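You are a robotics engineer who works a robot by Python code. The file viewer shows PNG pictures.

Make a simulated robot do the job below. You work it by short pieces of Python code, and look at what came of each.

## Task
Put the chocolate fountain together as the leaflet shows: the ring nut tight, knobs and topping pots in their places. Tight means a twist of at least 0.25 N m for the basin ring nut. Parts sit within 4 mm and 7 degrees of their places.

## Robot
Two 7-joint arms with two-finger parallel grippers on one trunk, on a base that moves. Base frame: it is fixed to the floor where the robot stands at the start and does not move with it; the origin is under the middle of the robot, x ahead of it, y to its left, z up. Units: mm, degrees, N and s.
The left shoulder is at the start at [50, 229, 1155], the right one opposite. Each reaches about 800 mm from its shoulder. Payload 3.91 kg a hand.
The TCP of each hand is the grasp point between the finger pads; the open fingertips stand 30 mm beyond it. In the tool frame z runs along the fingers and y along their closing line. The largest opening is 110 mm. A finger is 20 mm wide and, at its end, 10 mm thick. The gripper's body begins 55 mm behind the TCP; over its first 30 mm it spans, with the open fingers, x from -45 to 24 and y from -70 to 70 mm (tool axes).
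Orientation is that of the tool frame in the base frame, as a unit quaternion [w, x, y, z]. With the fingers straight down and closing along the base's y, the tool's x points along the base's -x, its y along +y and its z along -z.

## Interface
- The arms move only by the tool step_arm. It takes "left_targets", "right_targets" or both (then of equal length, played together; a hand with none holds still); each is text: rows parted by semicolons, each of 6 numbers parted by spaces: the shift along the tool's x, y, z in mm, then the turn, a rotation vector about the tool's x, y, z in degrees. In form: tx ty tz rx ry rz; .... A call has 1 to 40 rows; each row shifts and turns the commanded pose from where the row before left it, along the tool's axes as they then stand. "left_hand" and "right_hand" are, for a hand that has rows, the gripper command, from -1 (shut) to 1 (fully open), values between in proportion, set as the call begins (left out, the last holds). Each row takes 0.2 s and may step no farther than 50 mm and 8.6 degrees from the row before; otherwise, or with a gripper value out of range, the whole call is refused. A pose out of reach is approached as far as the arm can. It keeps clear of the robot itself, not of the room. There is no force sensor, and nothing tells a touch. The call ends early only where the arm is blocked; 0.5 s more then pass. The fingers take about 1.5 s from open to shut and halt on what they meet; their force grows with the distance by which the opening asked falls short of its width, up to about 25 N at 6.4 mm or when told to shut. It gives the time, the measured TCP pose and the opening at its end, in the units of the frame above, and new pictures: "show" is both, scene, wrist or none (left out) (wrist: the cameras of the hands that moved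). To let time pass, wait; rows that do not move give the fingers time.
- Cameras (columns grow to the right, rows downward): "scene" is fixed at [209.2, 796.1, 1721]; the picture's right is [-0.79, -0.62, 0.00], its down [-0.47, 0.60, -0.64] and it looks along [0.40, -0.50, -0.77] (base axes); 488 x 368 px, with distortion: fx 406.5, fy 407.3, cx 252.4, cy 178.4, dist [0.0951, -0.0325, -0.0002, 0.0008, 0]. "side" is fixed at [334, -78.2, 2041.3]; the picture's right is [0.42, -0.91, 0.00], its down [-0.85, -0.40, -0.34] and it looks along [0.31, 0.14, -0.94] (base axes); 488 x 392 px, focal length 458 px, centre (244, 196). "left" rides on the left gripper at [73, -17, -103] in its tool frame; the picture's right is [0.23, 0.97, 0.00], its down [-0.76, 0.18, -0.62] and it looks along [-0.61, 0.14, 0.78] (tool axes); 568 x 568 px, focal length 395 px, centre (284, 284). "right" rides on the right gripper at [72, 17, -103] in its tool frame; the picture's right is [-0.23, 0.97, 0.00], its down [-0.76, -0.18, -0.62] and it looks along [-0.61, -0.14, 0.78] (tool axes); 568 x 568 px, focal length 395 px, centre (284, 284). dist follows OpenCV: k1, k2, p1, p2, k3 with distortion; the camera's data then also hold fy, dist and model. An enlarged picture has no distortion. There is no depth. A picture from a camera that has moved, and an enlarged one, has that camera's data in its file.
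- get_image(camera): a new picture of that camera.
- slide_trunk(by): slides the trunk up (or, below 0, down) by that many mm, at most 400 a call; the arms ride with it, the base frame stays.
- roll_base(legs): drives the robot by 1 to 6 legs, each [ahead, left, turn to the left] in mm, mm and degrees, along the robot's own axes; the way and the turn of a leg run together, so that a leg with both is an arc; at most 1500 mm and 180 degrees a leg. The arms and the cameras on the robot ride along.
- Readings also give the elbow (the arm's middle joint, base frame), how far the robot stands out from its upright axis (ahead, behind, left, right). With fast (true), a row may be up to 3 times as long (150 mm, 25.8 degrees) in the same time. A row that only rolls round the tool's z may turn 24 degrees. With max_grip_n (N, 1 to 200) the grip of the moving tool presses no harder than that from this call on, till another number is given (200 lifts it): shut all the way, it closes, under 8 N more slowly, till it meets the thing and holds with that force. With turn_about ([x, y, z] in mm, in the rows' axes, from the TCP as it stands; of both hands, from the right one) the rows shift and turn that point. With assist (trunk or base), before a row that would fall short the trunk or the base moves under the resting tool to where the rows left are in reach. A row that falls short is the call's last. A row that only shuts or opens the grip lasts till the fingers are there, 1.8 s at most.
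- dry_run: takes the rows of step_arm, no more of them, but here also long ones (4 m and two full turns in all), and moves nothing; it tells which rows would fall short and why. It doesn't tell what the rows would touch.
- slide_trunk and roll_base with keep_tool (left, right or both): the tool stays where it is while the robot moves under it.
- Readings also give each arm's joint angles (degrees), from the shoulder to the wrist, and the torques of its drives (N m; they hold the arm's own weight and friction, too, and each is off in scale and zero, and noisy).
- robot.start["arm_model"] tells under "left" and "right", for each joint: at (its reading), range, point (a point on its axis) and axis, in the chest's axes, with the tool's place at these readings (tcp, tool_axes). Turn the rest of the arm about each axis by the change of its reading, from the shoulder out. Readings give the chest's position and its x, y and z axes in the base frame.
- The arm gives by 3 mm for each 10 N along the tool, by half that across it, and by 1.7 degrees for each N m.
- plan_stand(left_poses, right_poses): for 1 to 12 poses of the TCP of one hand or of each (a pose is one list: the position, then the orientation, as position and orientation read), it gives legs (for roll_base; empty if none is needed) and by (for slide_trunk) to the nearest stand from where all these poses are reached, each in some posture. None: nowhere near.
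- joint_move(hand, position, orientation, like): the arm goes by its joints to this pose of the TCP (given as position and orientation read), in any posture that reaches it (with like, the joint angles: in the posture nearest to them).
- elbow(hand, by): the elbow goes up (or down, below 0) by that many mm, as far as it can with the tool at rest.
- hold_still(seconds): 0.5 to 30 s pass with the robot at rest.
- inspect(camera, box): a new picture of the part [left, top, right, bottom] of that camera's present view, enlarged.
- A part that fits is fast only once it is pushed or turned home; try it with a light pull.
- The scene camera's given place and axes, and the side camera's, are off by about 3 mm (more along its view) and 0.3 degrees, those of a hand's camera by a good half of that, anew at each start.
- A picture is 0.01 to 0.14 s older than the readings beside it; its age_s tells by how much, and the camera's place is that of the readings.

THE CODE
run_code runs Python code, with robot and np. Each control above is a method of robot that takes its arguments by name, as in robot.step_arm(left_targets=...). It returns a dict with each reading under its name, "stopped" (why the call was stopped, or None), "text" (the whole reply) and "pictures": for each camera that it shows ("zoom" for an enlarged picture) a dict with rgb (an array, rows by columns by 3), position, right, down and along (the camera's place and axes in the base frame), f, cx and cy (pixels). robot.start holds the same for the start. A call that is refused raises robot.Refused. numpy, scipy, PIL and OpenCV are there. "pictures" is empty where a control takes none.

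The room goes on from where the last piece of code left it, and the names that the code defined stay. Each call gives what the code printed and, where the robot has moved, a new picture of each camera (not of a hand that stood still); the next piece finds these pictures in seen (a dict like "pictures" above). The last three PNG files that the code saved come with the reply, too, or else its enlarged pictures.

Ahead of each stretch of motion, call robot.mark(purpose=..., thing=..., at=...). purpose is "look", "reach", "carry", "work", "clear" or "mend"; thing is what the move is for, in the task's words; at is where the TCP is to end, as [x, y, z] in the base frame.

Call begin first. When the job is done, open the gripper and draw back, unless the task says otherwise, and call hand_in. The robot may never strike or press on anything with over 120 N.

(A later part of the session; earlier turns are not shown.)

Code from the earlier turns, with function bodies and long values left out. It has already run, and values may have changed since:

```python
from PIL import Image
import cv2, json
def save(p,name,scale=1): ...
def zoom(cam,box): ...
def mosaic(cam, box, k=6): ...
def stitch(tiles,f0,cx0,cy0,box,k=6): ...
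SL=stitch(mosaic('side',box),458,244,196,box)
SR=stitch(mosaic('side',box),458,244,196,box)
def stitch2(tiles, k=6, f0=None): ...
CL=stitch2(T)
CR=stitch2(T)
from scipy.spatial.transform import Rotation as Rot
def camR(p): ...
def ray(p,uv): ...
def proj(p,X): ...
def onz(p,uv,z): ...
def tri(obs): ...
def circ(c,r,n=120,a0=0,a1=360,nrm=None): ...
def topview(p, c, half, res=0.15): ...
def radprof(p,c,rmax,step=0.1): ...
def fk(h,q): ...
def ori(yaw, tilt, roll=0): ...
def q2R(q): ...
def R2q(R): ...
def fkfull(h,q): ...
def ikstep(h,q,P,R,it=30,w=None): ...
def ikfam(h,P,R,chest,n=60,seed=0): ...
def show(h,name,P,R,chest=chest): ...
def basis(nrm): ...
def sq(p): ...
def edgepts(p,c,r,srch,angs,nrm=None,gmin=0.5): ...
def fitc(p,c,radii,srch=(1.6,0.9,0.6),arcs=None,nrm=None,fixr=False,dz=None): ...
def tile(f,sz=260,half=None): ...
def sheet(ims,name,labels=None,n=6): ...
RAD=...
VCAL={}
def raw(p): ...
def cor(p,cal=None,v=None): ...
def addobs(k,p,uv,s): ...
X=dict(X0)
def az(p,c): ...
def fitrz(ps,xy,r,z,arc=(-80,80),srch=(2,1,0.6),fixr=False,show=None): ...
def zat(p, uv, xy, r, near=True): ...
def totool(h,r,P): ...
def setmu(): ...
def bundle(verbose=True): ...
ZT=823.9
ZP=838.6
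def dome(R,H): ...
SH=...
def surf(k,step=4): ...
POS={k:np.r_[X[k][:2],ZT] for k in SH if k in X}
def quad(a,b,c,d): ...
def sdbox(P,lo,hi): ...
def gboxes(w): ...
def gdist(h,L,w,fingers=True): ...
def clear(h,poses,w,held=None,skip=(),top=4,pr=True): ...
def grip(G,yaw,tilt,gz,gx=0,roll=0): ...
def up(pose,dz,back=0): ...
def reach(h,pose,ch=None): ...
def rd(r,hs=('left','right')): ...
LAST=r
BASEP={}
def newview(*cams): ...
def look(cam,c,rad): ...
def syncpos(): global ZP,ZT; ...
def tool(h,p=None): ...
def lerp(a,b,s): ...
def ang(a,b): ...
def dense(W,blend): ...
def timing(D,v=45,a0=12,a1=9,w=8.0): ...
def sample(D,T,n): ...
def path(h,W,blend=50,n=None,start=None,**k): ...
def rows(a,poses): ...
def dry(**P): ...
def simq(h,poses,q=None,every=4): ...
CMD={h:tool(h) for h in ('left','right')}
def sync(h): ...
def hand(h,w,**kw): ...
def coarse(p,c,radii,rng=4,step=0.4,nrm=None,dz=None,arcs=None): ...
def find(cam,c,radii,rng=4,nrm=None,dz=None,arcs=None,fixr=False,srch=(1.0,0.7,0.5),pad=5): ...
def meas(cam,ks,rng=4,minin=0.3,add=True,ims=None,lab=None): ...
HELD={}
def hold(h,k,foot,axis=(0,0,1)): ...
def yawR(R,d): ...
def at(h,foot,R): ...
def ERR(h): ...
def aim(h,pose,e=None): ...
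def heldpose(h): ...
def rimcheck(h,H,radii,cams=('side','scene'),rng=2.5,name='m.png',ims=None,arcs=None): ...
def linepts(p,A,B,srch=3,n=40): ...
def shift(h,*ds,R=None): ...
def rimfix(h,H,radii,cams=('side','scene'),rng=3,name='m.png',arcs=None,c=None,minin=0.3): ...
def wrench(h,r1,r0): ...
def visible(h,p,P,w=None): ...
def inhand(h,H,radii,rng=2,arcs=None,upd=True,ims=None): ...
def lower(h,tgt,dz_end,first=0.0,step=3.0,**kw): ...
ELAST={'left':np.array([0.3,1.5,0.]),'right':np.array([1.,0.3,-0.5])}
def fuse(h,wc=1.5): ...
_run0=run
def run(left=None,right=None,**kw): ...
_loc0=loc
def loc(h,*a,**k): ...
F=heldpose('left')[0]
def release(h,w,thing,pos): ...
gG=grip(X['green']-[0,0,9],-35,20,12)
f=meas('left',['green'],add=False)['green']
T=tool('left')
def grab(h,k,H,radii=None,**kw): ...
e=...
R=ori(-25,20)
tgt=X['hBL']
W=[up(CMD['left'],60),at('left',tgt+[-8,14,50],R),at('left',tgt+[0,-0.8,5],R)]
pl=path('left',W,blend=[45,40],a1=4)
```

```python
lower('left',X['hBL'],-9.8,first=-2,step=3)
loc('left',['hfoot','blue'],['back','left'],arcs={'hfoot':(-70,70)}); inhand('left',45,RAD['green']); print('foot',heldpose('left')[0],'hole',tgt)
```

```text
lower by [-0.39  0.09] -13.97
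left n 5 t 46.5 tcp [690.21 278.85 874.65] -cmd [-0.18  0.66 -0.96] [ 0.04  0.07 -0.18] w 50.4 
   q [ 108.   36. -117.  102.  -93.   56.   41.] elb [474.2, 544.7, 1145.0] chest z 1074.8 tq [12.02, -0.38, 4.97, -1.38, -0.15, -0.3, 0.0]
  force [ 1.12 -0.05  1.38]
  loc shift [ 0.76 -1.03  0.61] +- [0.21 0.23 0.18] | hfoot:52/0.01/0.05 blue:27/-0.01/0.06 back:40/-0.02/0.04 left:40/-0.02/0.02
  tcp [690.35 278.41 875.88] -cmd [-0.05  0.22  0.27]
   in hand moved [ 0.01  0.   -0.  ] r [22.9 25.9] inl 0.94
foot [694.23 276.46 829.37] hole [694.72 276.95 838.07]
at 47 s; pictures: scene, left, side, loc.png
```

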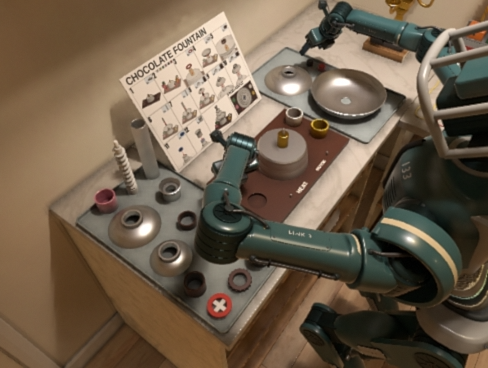

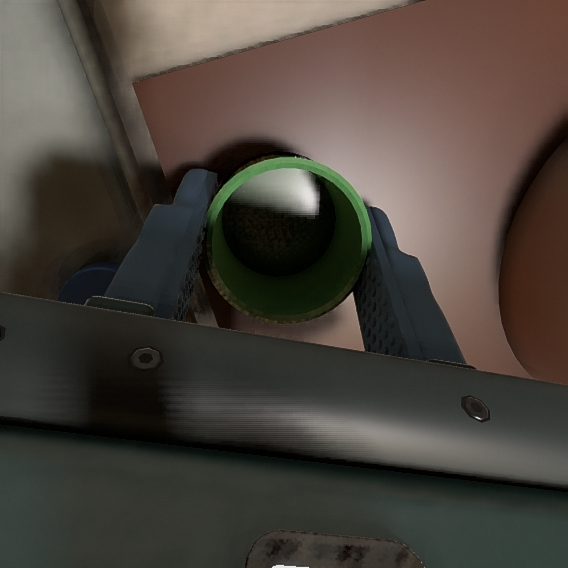

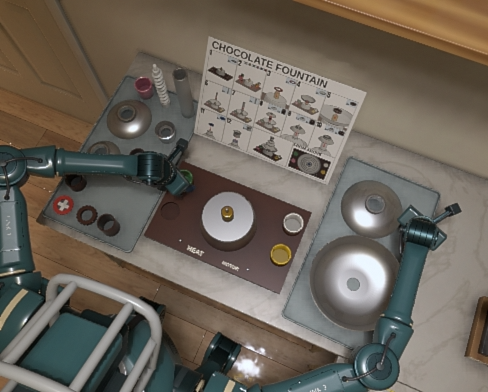

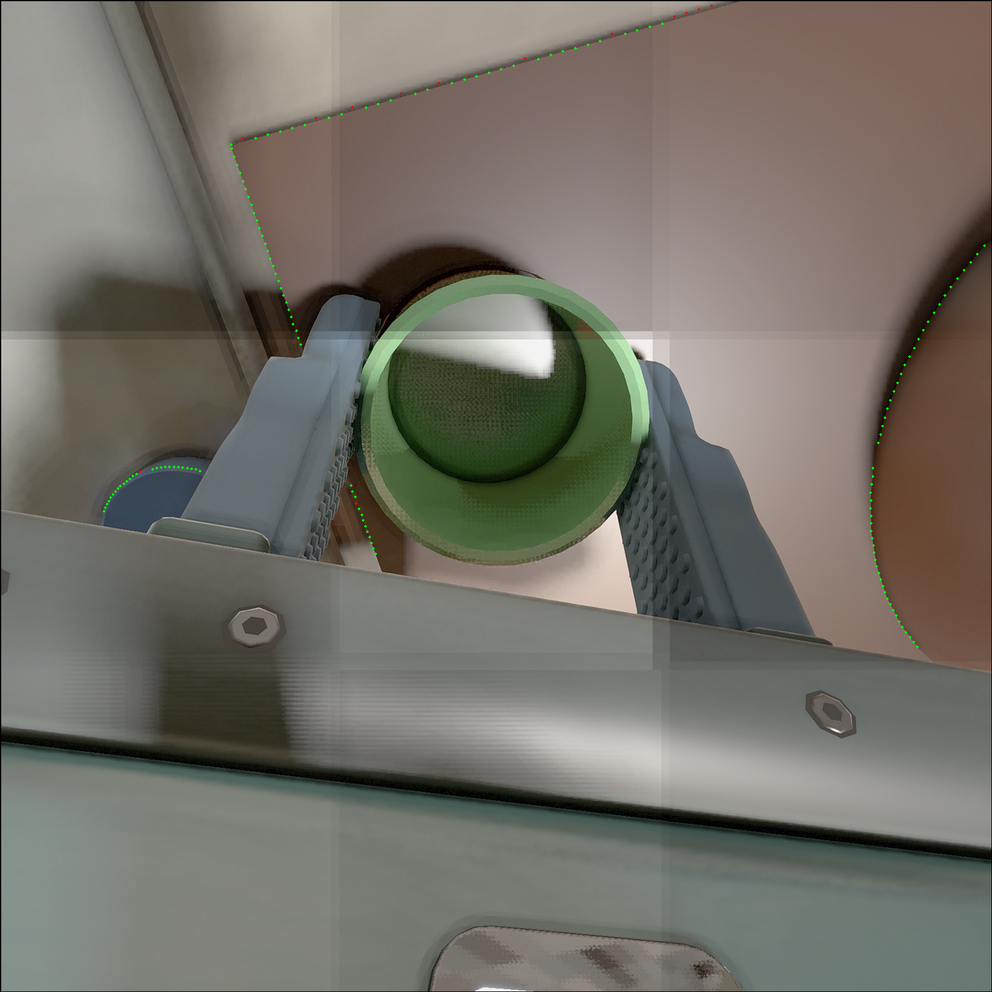

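```python
release('left',66,'green topping pot',[694.2,276.5,ZP-9])
gP=grip(X['pink']-[0,0,10],-6,48,15); hP=up(gP,38,18)
W=[up(CMD['left'],70,8),(hP[0]+[-75,5,35],gP[1]),hP]
pl=path('left',W,blend=[45,70],a1=4); clear('left',pl,66); dry(left=pl); clear('left',path('left',[gP],start=hP),66); print(reach('left',gP))
robot.mark(purpose='reach',thing='pink topping pot',at=gP[0].round(0).tolist())
run(left=pl)
f=meas('left',['pink'],add=False)['pink']; T=tool('left'); print('in tool',(f['c']-T[0])@T[1])
```

```text
clear left green 6.9 tip-@0; plate 14.7 tip+@0; auger 16.9 fing+@15; pink 24.0 tip-@15
every row is in reach
  clear left pink 7.0 tip-@2; tierM 9.6 motor@3; auger 13.3 fing+@3; tray 17.5 @3
571.0
left n 16 t 50.9 tcp [889.44 530.15 916.97] -cmd [-0.24  0.69 -1.42] [ 0.04  0.16 -0.07] w 66.5 
   q [  96.   45. -109.   57.  -84.   32.    8.] elb [455.9, 576.9, 1093.9] chest z 1076.0 tq [14.77, -0.07, 4.7, -1.71, -0.11, -0.86, 0.0]
   left pink d [-0.8   0.17] r [22.95 25.98] inl 0.97 
in tool [-19.95   0.56  50.47]
at 51 s; pictures: scene, left, side, 371_zoom.png
```

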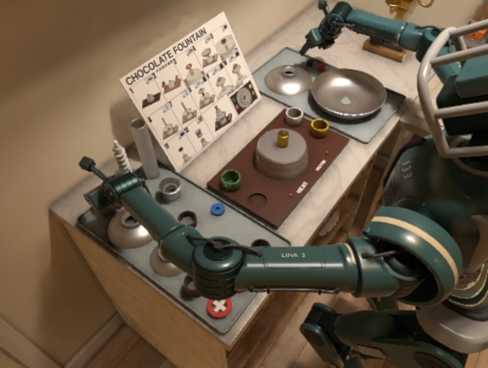

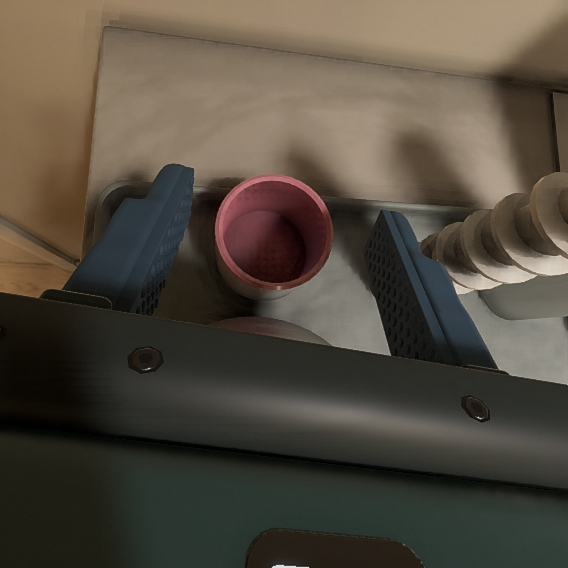

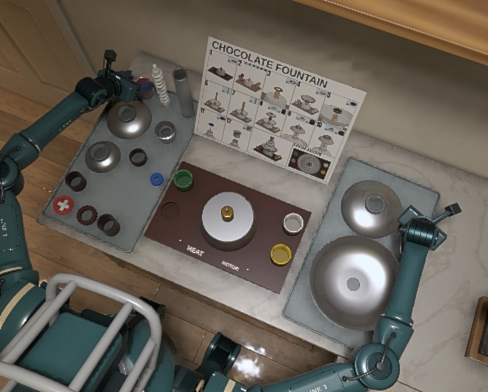

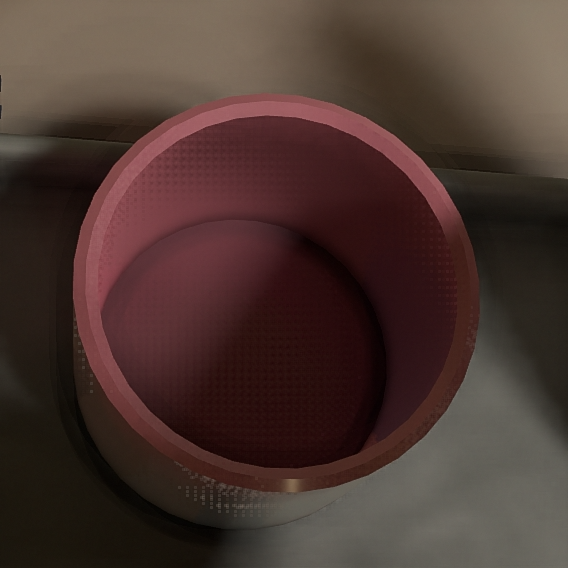

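```python
gP=grip(f['c']-[0,0,10],-6,48,15)
run(left=path('left',[aim('left',gP)],v=25,a1=4))
grab('left','pink',45)
R=ori(-50,48); tgt=X['hFL']
W=[up(CMD['left'],70,15),(CMD['left'][0]+[-125,-25,80],ori(-15,48)),at('left',tgt+[0,25,70],R),at('left',tgt+[0,-0.6,5],R)]
pl=path('left',W,blend=[40,90,45],a1=4); clear('left',pl[2:-1],52,held=HELD['left'],skip=('plate',)); dry(left=pl); simq('left',pl,every=6)
robot.mark(purpose='carry',thing='pink topping pot',at=at('left',tgt-[0,0,9],R)[0].round(0).tolist())
newview('side','scene'); X['greenP']=np.array([694.2,276.5,ZP+36.1]); RAD['greenP']=RAD['white']
o=[find(cam,X['greenP'],RAD['greenP'],2) for cam in ('side','scene')]; X['greenP'],e=tri([(f['p'],f['uv']) for f in o]); print(X['greenP'],e)
r=run(left=pl)
loc('left',['hfoot','greenP'],['back','left'],arcs={'hfoot':(-70,70)}); inhand('left',45,RAD['pink']); print('foot',heldpose('left')[0],'hole',tgt)
```

```text
left n 6 t 52.5 tcp [902.52 528.35 868.57] -cmd [ 0.1   0.81 -1.18] [-0.04  0.08 -0.02] w 66.5 
   q [  88.   40. -107.   49.  -82.   28.    3.] elb [469.3, 560.0, 1064.0] chest z 1076.0 tq [15.16, 0.17, 4.53, -1.7, 0.06, -0.73, -0.06]
   grip w 50.5 d [-0.23  0.27  0.  ] r [22.82 25.82] inl 0.96
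held ('pink', array([-26.02,  -0.05,  38.72]), array([ 0.74,  0.  , -0.67]))
  clear left auger 21.2 fing+@0; green 25.8 tip-@14; tray 41.4 @14; tierM 43.2 held@1
every row is in reach
    0 [  90.   41. -107.   51.  -82.   29.    4.] elb [ 468.  564. 1070.] 
    6 [ 108.   69. -112.  104.  -97.   37.   16.] elb [ 345.  657. 1109.] 
    12 [ 108.   71. -112.  131. -101.   36.   17.] elb [ 339.  660. 1107.] 
    17 [  99.   65. -114.  131. -120.   31.   31.] elb [ 370.  647. 1092.] 
[694.18 276.49 874.33] [0.02 0.02]
left n 18 t 57.6 tcp [597.41 283.24 886.54] -cmd [-0.05  1.16 -1.77] [0.1  0.1  0.15] w 50.5 
   q [ 102.   64. -116.  131. -121.   30.   32.] elb [369.9, 647.1, 1094.3] chest z 1071.8 tq [8.53, -1.22, 5.18, -0.2, -0.14, -0.8, -0.07]
  loc shift [ 0.96 -0.31  0.1 ] +- [0.24 0.21 0.29] | hfoot:77/-0.00/0.07 greenP:86/-0.02/0.03 greenP:82/-0.02/0.04 back:5/-0.02/0.02 left:62/-0.50/0.50
  tcp [597.56 283.67 886.75] -cmd [ 0.11  1.6  -1.57]
   in hand moved [-0.    0.04  0.  ] r [22.81 25.84] inl 0.94
foot [604.86 275.09 841.47] hole [604.8  274.   838.07]
at 58 s; pictures: scene, left, side, loc.png
```

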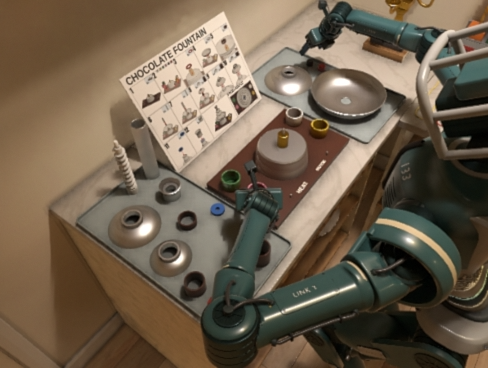

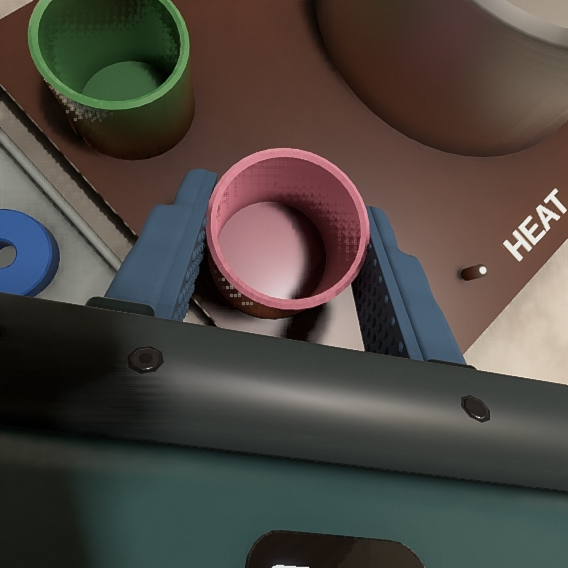

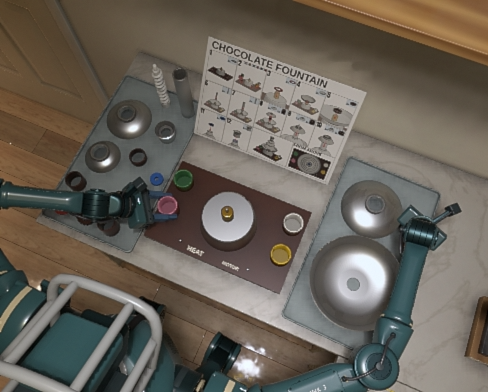

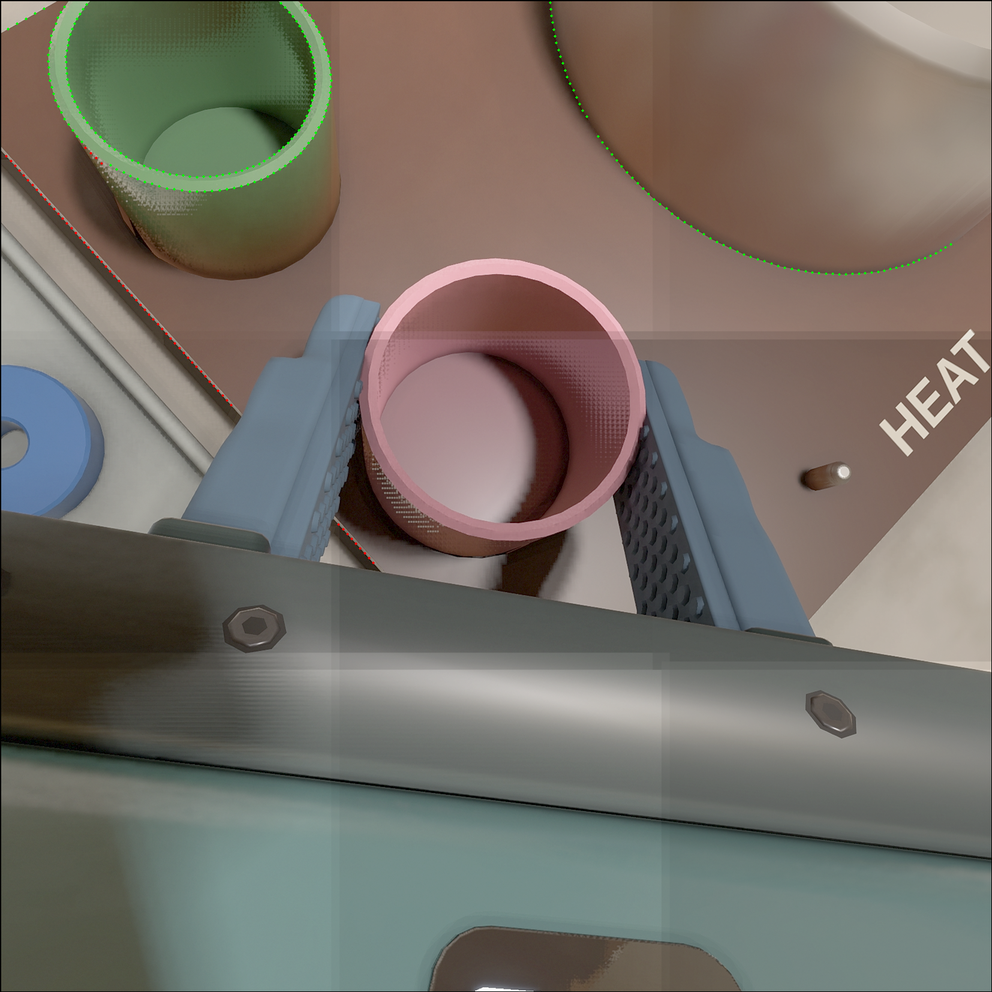

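```python
p=look('left',X['heat']-[0,0,5],10); PIN1=p
def overlay(p,items,gam=0.6,sc=1):
    im=(255*(p['rgb']/255.)**gam).astype(np.uint8)
    if sc!=1: im=cv2.resize(im,None,fx=sc,fy=sc,interpolation=cv2.INTER_CUBIC)
    im=np.ascontiguousarray(im)
    for c,r,*n in items:
        for u in proj(p,circ(c,r,36,nrm=n[0] if n else None))*sc: cv2.circle(im,(int(u[0]),int(u[1])),1,(0,255,255),-1)
    return im
h_=X['heat']
Image.fromarray(overlay(p,[(h_,1.5),(np.r_[h_[:2],ZP],3)],sc=1.5)).save('a.png')
lower('left',X['hFL'],-9.8,first=-1,step=3)
loc('left',['hfoot','greenP'],['front'],arcs={'hfoot':(-70,70)}); inhand('left',45,RAD['pink']); print('foot',heldpose('left')[0],'hole',tgt)
```

```text
lower by [-0.06 -1.09] -13.2
left n 6 t 59.0 tcp [597.22 282.93 874.9 ] -cmd [-0.17  1.94 -0.21] [0.14 0.01 0.21] w 50.5 
   q [  99.   64. -116.  130. -124.   30.   34.] elb [371.5, 646.6, 1086.9] chest z 1071.8 tq [7.14, -0.51, 5.12, 0.44, -0.26, -0.73, -0.03]
  force [ 1.28 -0.78 -0.14]
  loc shift [ 0.76 -0.76 -0.6 ] +- [0.24 0.19 0.16] | hfoot:71/-0.00/0.08 greenP:66/0.02/0.02 greenP:65/0.01/0.03 front:24/0.01/0.01
  tcp [597.29 283.15 875.22] -cmd [-0.1   2.16  0.11]
   in hand moved [-0.    0.04  0.  ] r [22.81 25.84] inl 0.95
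foot [604.66 274.62 829.95] hole [604.8  274.   838.07]
at 59 s; pictures: scene, left, side, a.png, loc.png
```

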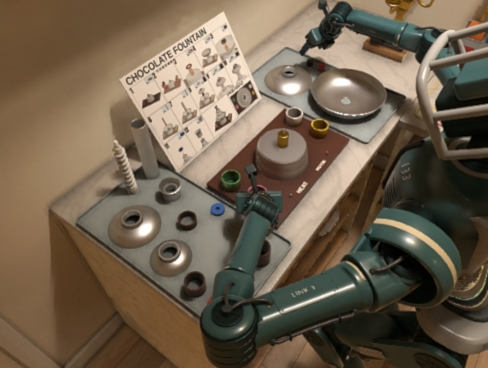

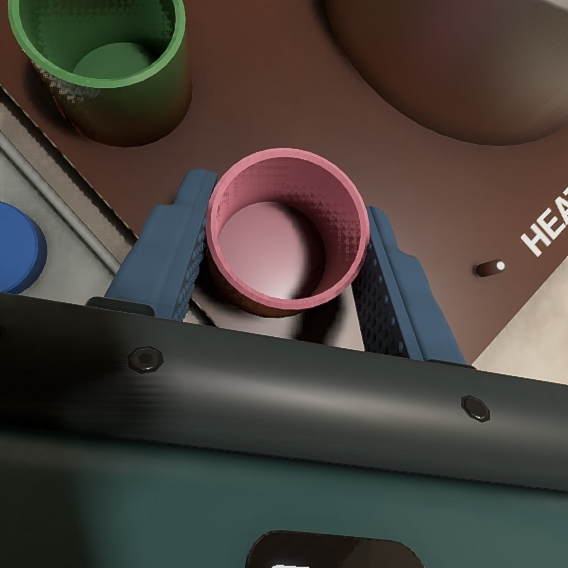

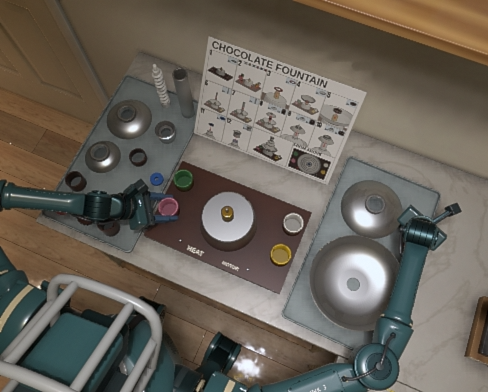

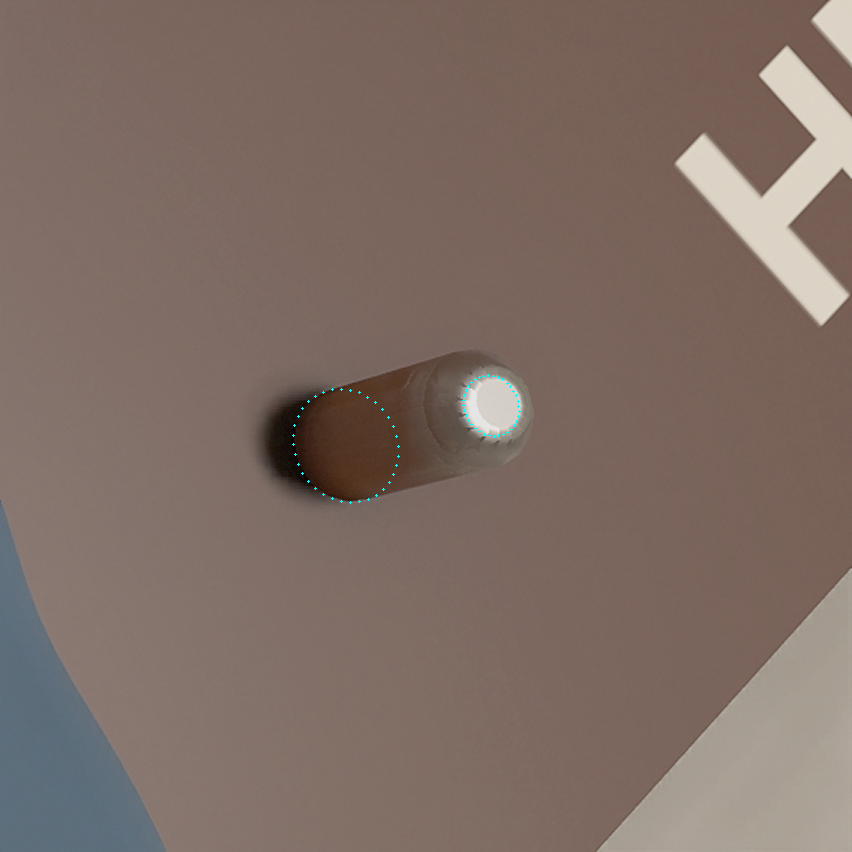

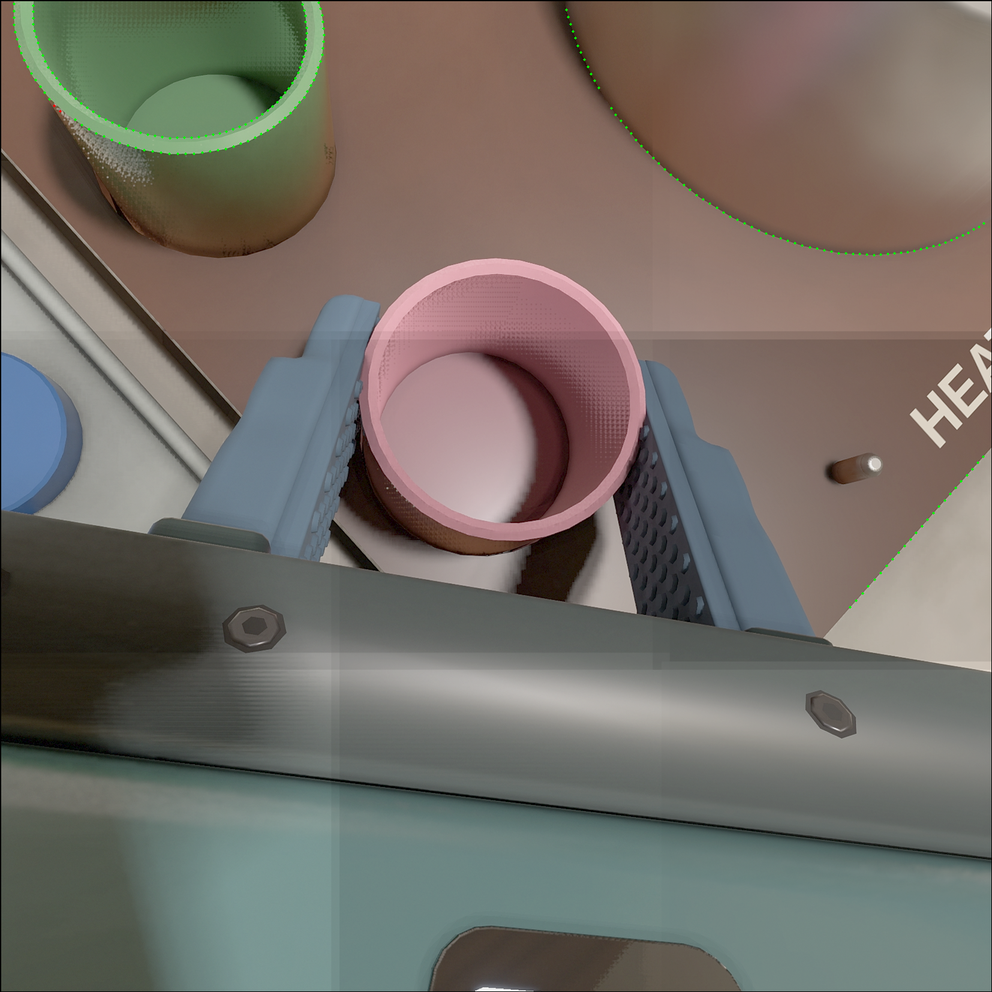

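```python
def gridview(p,c,half,res=0.15,step=10):
    im=topview(p,c,half,res); im=np.ascontiguousarray((255*(im/255.)**0.6).astype(np.uint8)); n=im.shape[0]
    for g in np.arange(-half//step*step,half+1,step):
        i=int((half-g)/res)
        for j in np.arange(-half//step*step,half+1,step): cv2.circle(im,(i,int((half-j)/res)),1,(0,255,255),-1)
    return im
sheet([gridview(cor(SL),np.r_[X['gasket'][:2],ZT+6],70,0.2),gridview(cor(CL),np.r_[X['gasket'][:2],ZT+6],70,0.2)],'a.png')
newview('right'); fuse('right',0.5)
X['tierLf']=np.r_[X['tierL'][:2],ZT]; RAD['tierLf']=[85.]
print(fitrz([cor(SR),cor(CR)],X['tierL'],85,ZT,srch=(2,1,.6)))
loc('right',['tierL','tierLf'],arcs={'tierLf':(-70,70)})
ims=[]
f=find('right',X['black']-[0,0,1.5],[12.9],4); print(f['c'],f['r'],f['inl']); ims.append(tile(f,400)); cK=f['c']
f=find('right',X['red']-[0,0,0],[12.9],4); print(f['c'],f['r'],f['inl']); ims.append(tile(f,400))
for k in ('black','red'):
    for p in (cor(CR),): ims.append(cv2.resize(topview(p,X[k],1,1)*0,(400,400)))
    uv=proj(cor(CR),X[k]-[0,0,8])[0]; M=np.array([[6,0,200-6*uv[0]],[0,6,200-6*uv[1]]]); ims[-1]=(255*(cv2.warpAffine(CR['rgb'],M,(400,400),flags=cv2.INTER_CUBIC)/255.)**.5).astype(np.uint8)
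    for zz,rr in ((0,13),(16,11)):
        for u in (proj(cor(CR),circ(np.r_[X[k][:2],ZT+zz],rr,36))-uv)*6+200: cv2.circle(ims[-1],(int(u[0]),int(u[1])),1,(0,255,255),-1)
sheet(ims,'m.png')
```

```text
(np.float64(85.7), np.float64(824.02), 0.07)
  loc shift [-0.78  2.11 -0.34] +- [0.31 0.32 0.4 ] | tierL:43/0.02/0.08 tierL:19/-0.14/0.23 tierLf:50/0.07/0.14
  tcp [ 833.94 -347.32  906.65] -cmd [ 1.81  2.92 -1.79]
[ 844.23 -353.57  837.38] [12.81] 0.9333333333333333
[ 794.83 -354.    836.48] [12.16] 0.5333333333333333
at 59 s; pictures: a.png, loc.png, m.png
```

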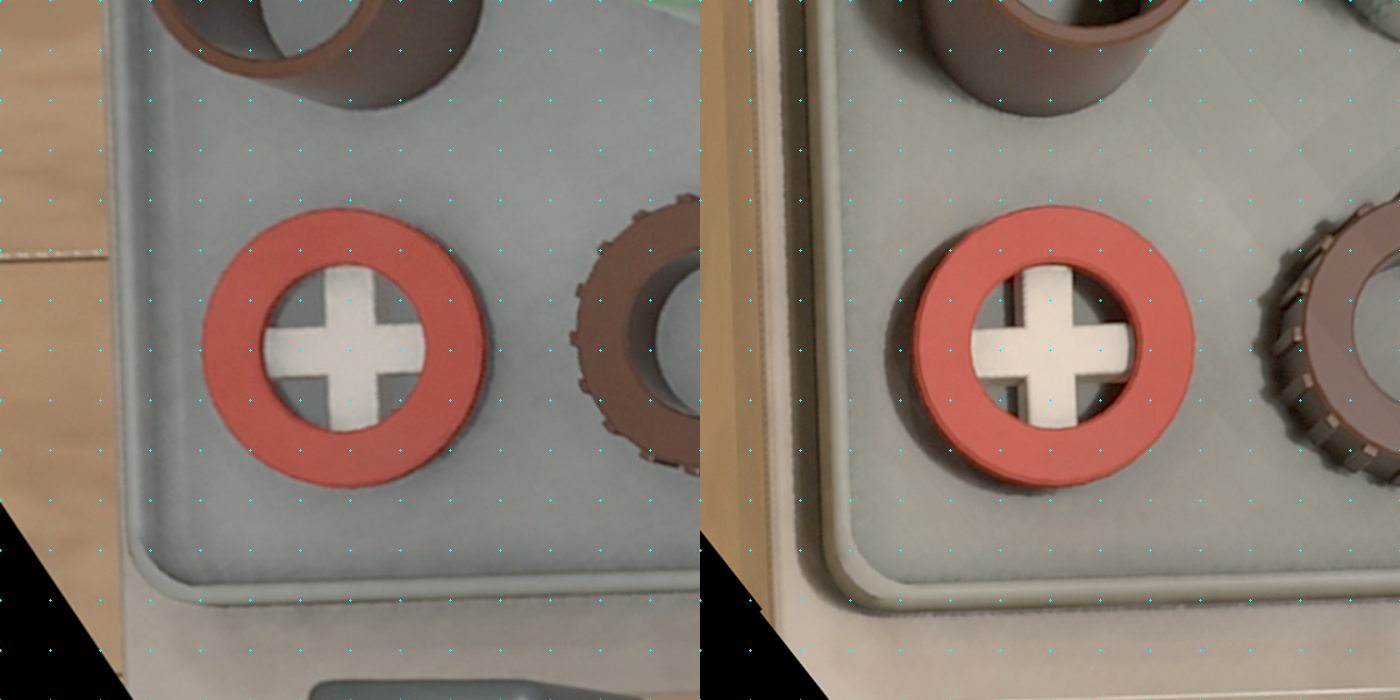

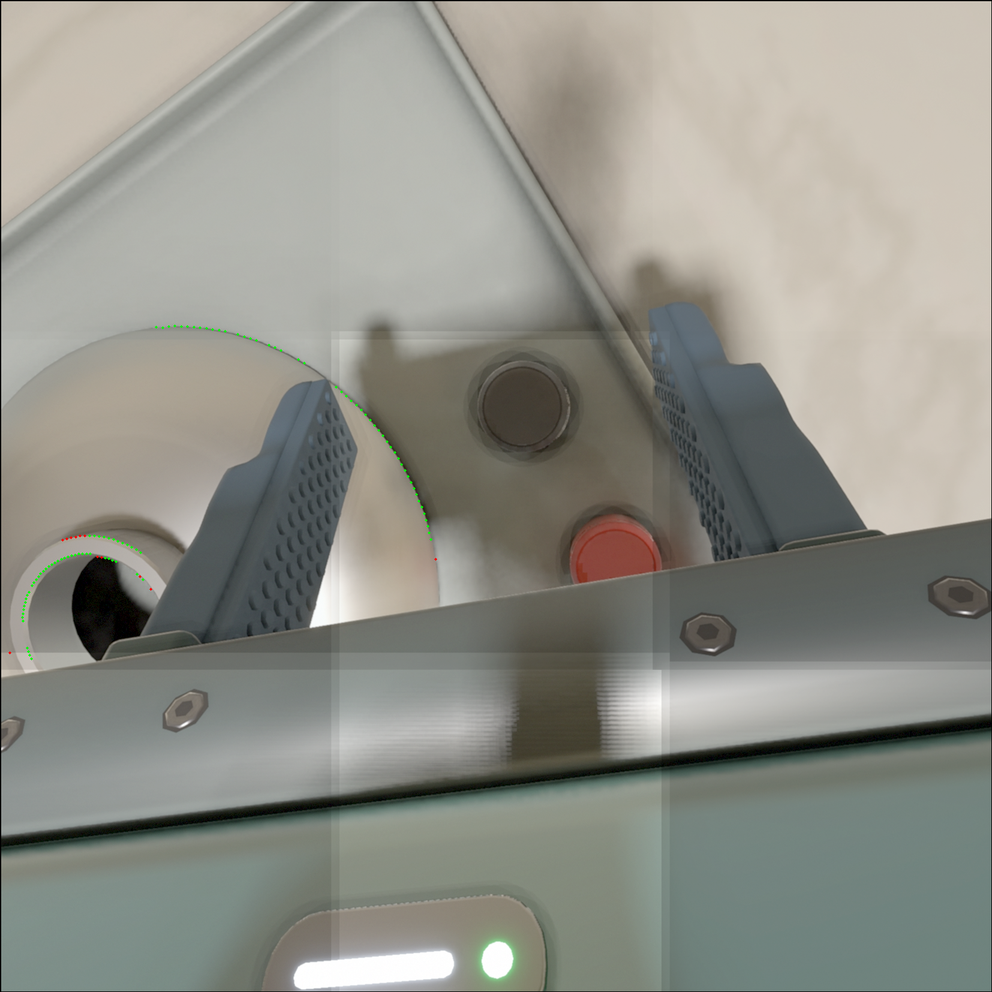

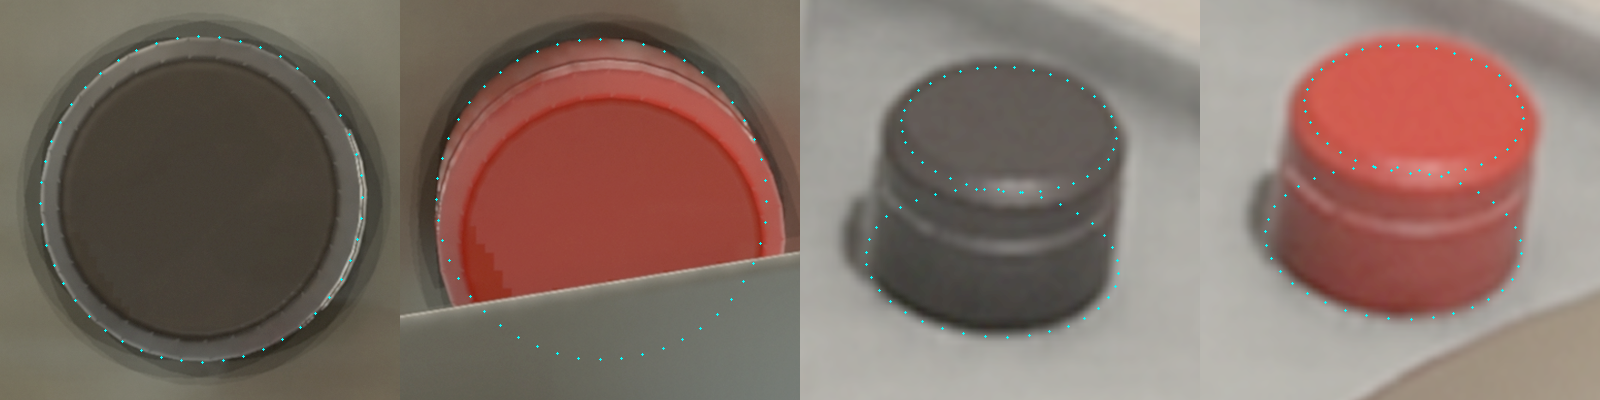

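```python
eR=ERR('right').copy(); print(eR)
POS['black']=np.r_[cK[:2],ZT]; X['black']=np.r_[cK[:2],ZT+16.3]
release('left',66,'pink topping pot',[604.7,274.5,ZP-9])
gS=grip(X['gasket']-[0,0,5.3],-50,0,30); hS=up(gS,42)
pl=path('left',[up(CMD['left'],70,20),up(hS,45),hS],blend=[45,45],a1=4); clear('left',pl,66); simq('left',pl,every=5)
gK=grip(np.r_[cK[:2],ZT+4.0],-17,33,30,-9.5)
pr=path('right',[aim('right',up(gK,22,3),eR),aim('right',gK,eR)],blend=20,v=15,a1=2,a0=3); clear('right',pr,38); clear('right',pr[:4],68); print(len(pl),len(pr))
dry(left=pl,right=pr+[pr[-1]]*(len(pl)-len(pr)))
robot.mark(purpose='reach',thing='black knob (right hand), red gasket (left hand)',at=gK[0].round(0).tolist())
run(left=pl,right=pr,wr=38)
f=find('right',X['black']-[0,0,2],[12.7],4); T=tool('right'); print(f['c'],f['r'],f['inl'],'in tool',(np.r_[f['c'][:2],ZT]-T[0])@T[1],'wanted',(np.r_[cK[:2],ZT]-gK[0])@gK[1])
```

```text
[ 1.81  2.92 -1.79]
  clear left pink 5.6 tip-@0; plate 17.5 tip-@0; spM 17.6 tip-@15; green 21.7 tip-@0
    0 [ 101.   65. -116.  131. -121.   30.   32.] elb [ 371.  647. 1092.] 
    5 [ 123.   82. -115.  131.  -80.   64.   -1.] elb [ 280.  678. 1099.] 
    10 [ 127.   91. -114.  123.  -82.   97.  -17.] elb [ 237.  684. 1072.] 
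    15 [ 123.   94. -118.  123.  -89.   95.  -20.] elb [ 226.  684. 1062.] 
  clear right black 2.7 tip-@5; tray 5.5 @7; tierL 18.1 tip-@7; red 23.7 fing+@7
  clear right black 20.8 tip-@3; tierL 21.0 tip-@3; tray 26.1 @3; red 38.0 tip+@3
16 8
every row is in reach
left n 16 t 63.4 tcp [495.79 554.91 898.16] -cmd [ 0.09  1.21 -0.99] [-0.12 -0.08 -0.08] w 66.4 
   q [ 114.   94. -110.  123.  -89.   94.  -21.] elb [223.5, 683.7, 1063.2] chest z 1072.9 tq [4.11, -3.18, 5.04, -0.41, 0.02, -0.14, -0.08]
right n 8 t 63.4 tcp [ 835.43 -352.08  858.24] -cmd [ 1.02  1.97 -1.19] [ 0.03  0.19 -0.14] w 38.1 
   q [  84.   50.  -90.   50. -102.   53.   22.] elb [441.2, -303.1, 1050.0] chest z 1072.9 tq [13.98, 2.02, 5.31, -0.24, -0.17, -0.66, 0.15]
[ 843.97 -354.67  837.61] [12.84] 0.9083333333333333 in tool [-11.43  -0.05  34.2 ] wanted [-11.68   0.    33.35]
at 63 s; pictures: scene, right, left, side, 437_zoom.png
```

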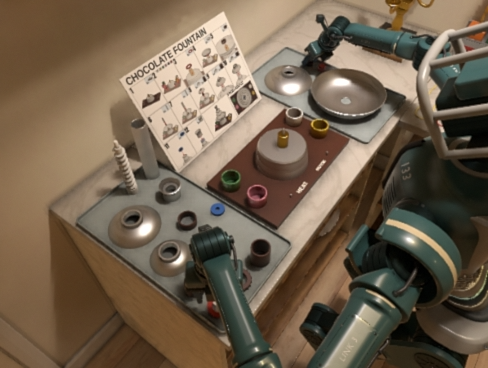

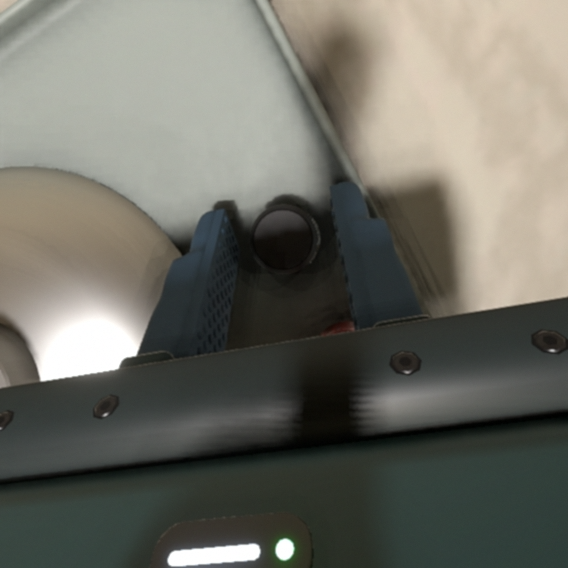

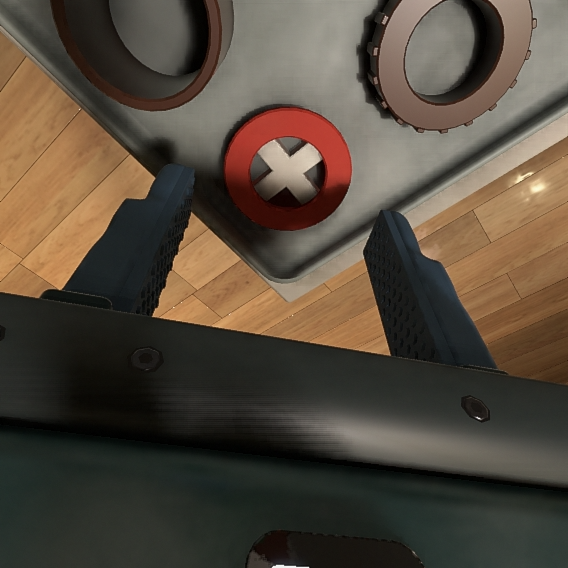

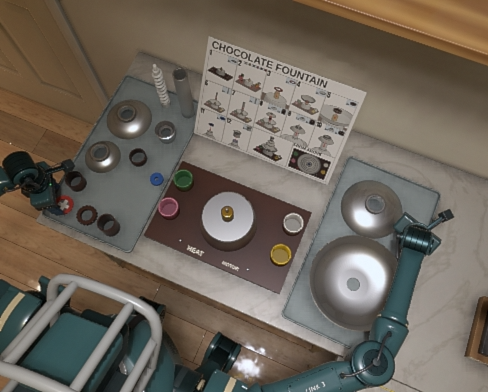

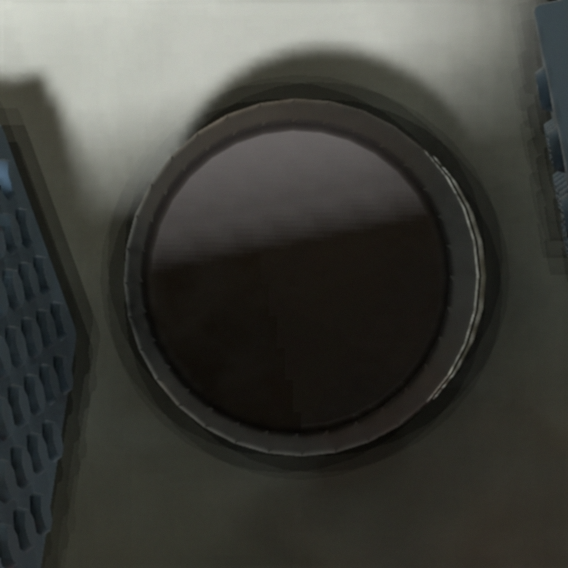

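```python
X['motor']=np.array([547.22,12.3,ZP+12]); X['heat']=np.array([540.92,207.75,ZP+12])
SH['knob']=SH['black']=SH['red']=[(12.7,0),(12.7,16.3),(1,16.3)]
r=hand('right',0); 
f=find('right',X['black'],[10.5],3); print(f['c'],f['r'],f['inl']); RK=f['r']; ims=[tile(f,400)]
f2=find('right',X['black']-[0,0,2],[12.7],3); print(f2['c'],f2['r'],f2['inl']); ims.append(tile(f2,400)); sheet(ims,'m.png')
hold('right','black',np.r_[f['c'][:2],ZT+0.3])
R=ori(65,33); tgt=X['motor']
W=[up(CMD['right'],85,10),at('right',tgt+[15,-40,65],R),at('right',tgt+[-0.5,-0.5,5],R)]
pr=path('right',W,blend=[55,50],a1=4); clear('right',pr[2:-1],25,held=HELD['right'],skip=('plate','motor')); dry(right=pr); simq('right',pr,every=6)
robot.mark(purpose='carry',thing='black knob',at=at('right',tgt-[0,0,12],R)[0].round(0).tolist())
r=run(right=pr)
loc('right',['hfoot','yellowP'],['front'],arcs={'hfoot':(-70,70)}); inhand('right',16,RK); print('foot',heldpose('right')[0],'pin',tgt)
```

```text
right n 1 t 64.2 tcp [ 835.38 -352.03  858.22] -cmd [ 0.98  2.01 -1.21] [ 0.03  0.19 -0.13] w 24.8 
   q [  84.   50.  -90.   50. -102.   53.   22.] elb [441.2, -303.1, 1050.0] chest z 1072.9 tq [14.28, 2.53, 5.23, -0.61, -0.18, -0.63, 0.17]
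[ 843.6  -354.54  839.61] [10.76] 0.9083333333333333
[ 845.64 -354.36  837.61] [12.6] 0.5583333333333333
held ('black', array([-11.54,  -0.04,  33.74]), array([ 0.54,  0.  , -0.84]))
  clear right yellow 28.4 tip+@13; tray 39.1 @16; housing 44.7 tip+@16; basin 49.8 held@7
every row is in reach
    0 [  85.   51.  -89.   52. -103.   54.   23.] elb [ 436. -311. 1053.] 
    6 [ 93.  70. -87.  95. -96.  64.  13.] elb [ 350. -368. 1080.] 
    12 [ 92.  74. -85. 125. -83.  63.  -5.] elb [ 328. -377. 1078.] 
    18 [ 86.  67. -90. 134. -95.  55.   3.] elb [ 365. -361. 1062.] 
    19 [ 85.  66. -90. 134. -96.  55.   3.] elb [ 367. -360. 1061.] 
right n 20 t 68.5 tcp [545.02   3.35 889.17] -cmd [ 1.94 -0.55 -0.49] [-0.05  0.13  0.23] w 24.8 
   q [ 83.  66. -88. 133. -97.  55.   2.] elb [366.9, -361.4, 1057.7] chest z 1077.3 tq [7.73, 1.7, 5.49, 0.55, -0.07, -0.71, 0.19]
  loc shift [0.09 0.92 0.16] +- [0.23 0.22 0.29] | hfoot:78/0.04/0.08 yellowP:42/-0.01/0.04 yellowP:37/-0.01/0.03 front:63/0.01/0.08
  tcp [545.71   3.23 889.49] -cmd [ 2.63 -0.66 -0.17]
   in hand moved [0.17 0.3  0.  ] r [10.47] inl 1.00
foot [549.23  11.13 854.89] pin [547.22  12.3  850.07]
at 69 s; pictures: scene, right, side, m.png, loc.png
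```

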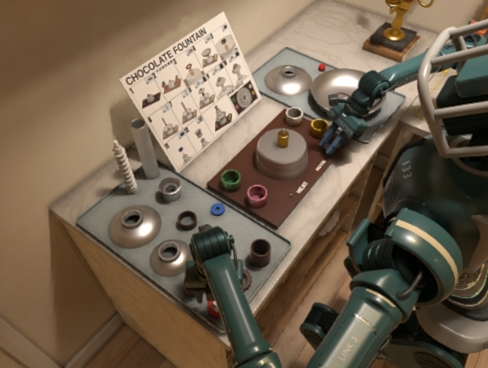

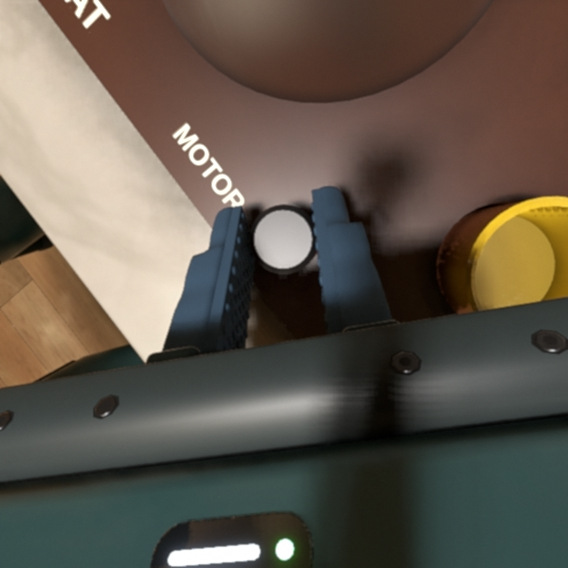

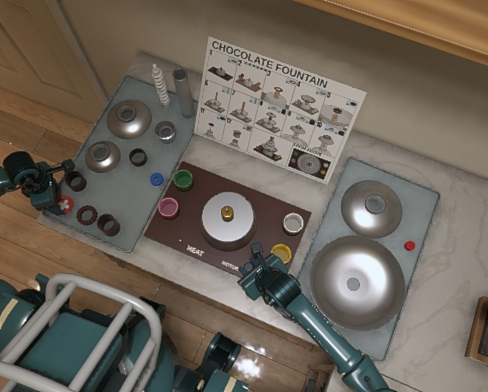

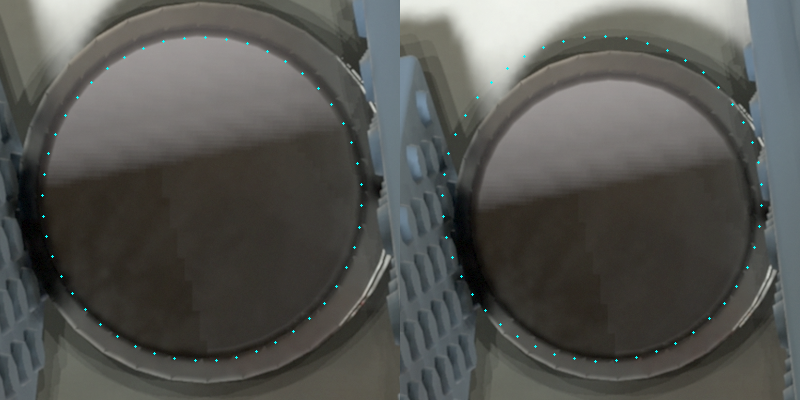

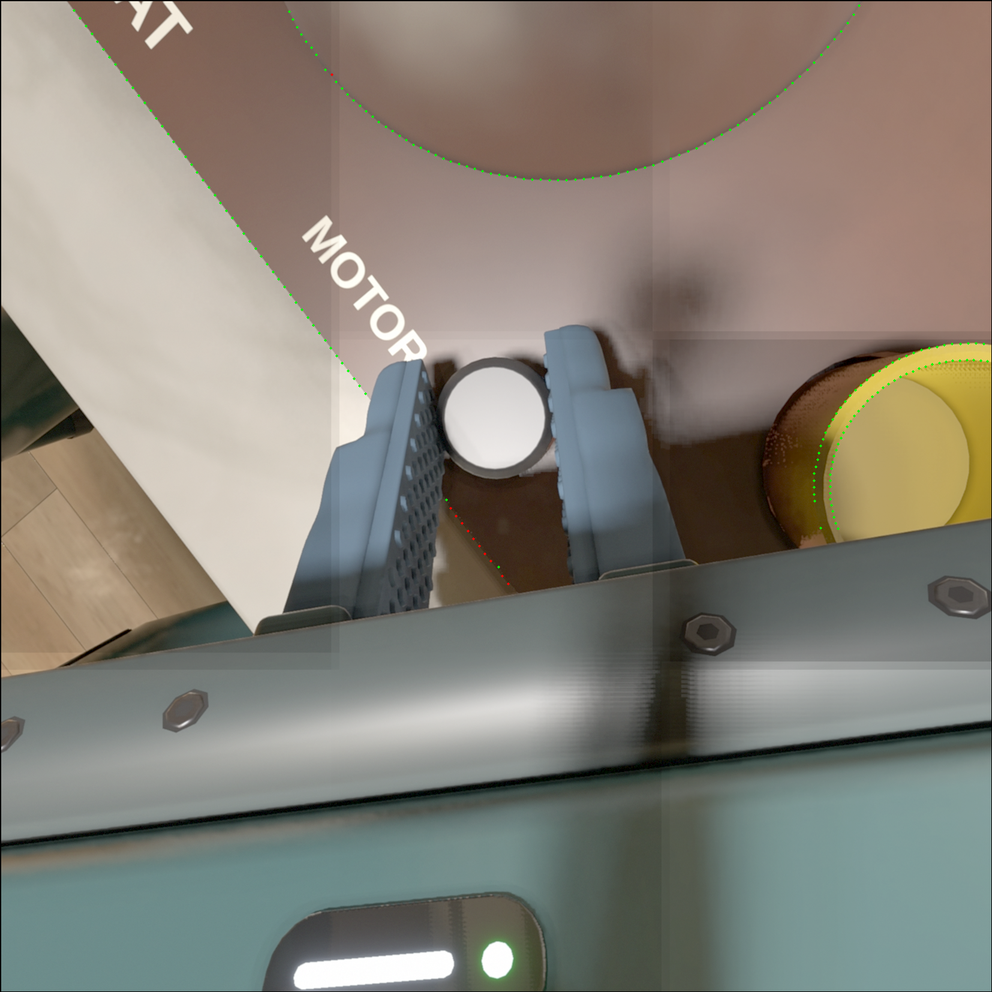

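```python
def nudge(h,d):
    k,F,n=HELD[h]; HELD[h]=(k,F+np.array(d)@tool(h)[1],n)
nudge('right',[0.17,0.3,0]); RK=[10.47]
lower('right',X['motor'],-4,first=-2,step=2.5)
loc('right',['hfoot','yellowP'],['front'],arcs={'hfoot':(-70,70)}); inhand('right',16,RK); print('foot',heldpose('right')[0],'pin',tgt)
newview('scene'); Image.fromarray(overlay(look('scene',X['motor'],25),[(np.r_[X['motor'][:2],ZP],3),(heldpose('right')[0],12.5)],sc=2)).save('a.png')
```

```text
lower by [-2.18  0.87] -8.82
right n 5 t 70.4 tcp [542.85   4.35 881.  ] -cmd [ 1.96 -0.42  0.16] [ 0.21 -0.04  0.23] w 24.8 
   q [ 82.  66. -89. 134. -99.  54.   3.] elb [363.9, -359.5, 1054.0] chest z 1077.2 tq [7.07, 2.24, 5.24, 1.67, 0.46, -0.69, 0.28]
  force [ 3.44  0.17 -1.3 ]
  loc shift [ 0.39 -0.32  0.18] +- [0.23 0.22 0.27] | hfoot:73/-0.05/0.10 yellowP:35/0.02/0.11 yellowP:28/-0.00/0.06 front:61/0.04/0.04
  tcp [542.97   3.91 881.57] -cmd [ 2.07 -0.86  0.74]
   in hand moved [ 0.01 -0.    0.  ] r [10.47] inl 1.00
foot [546.76  12.25 847.02] pin [547.22  12.3  850.07]
at 70 s; pictures: scene, right, side, loc.png, a.png
```

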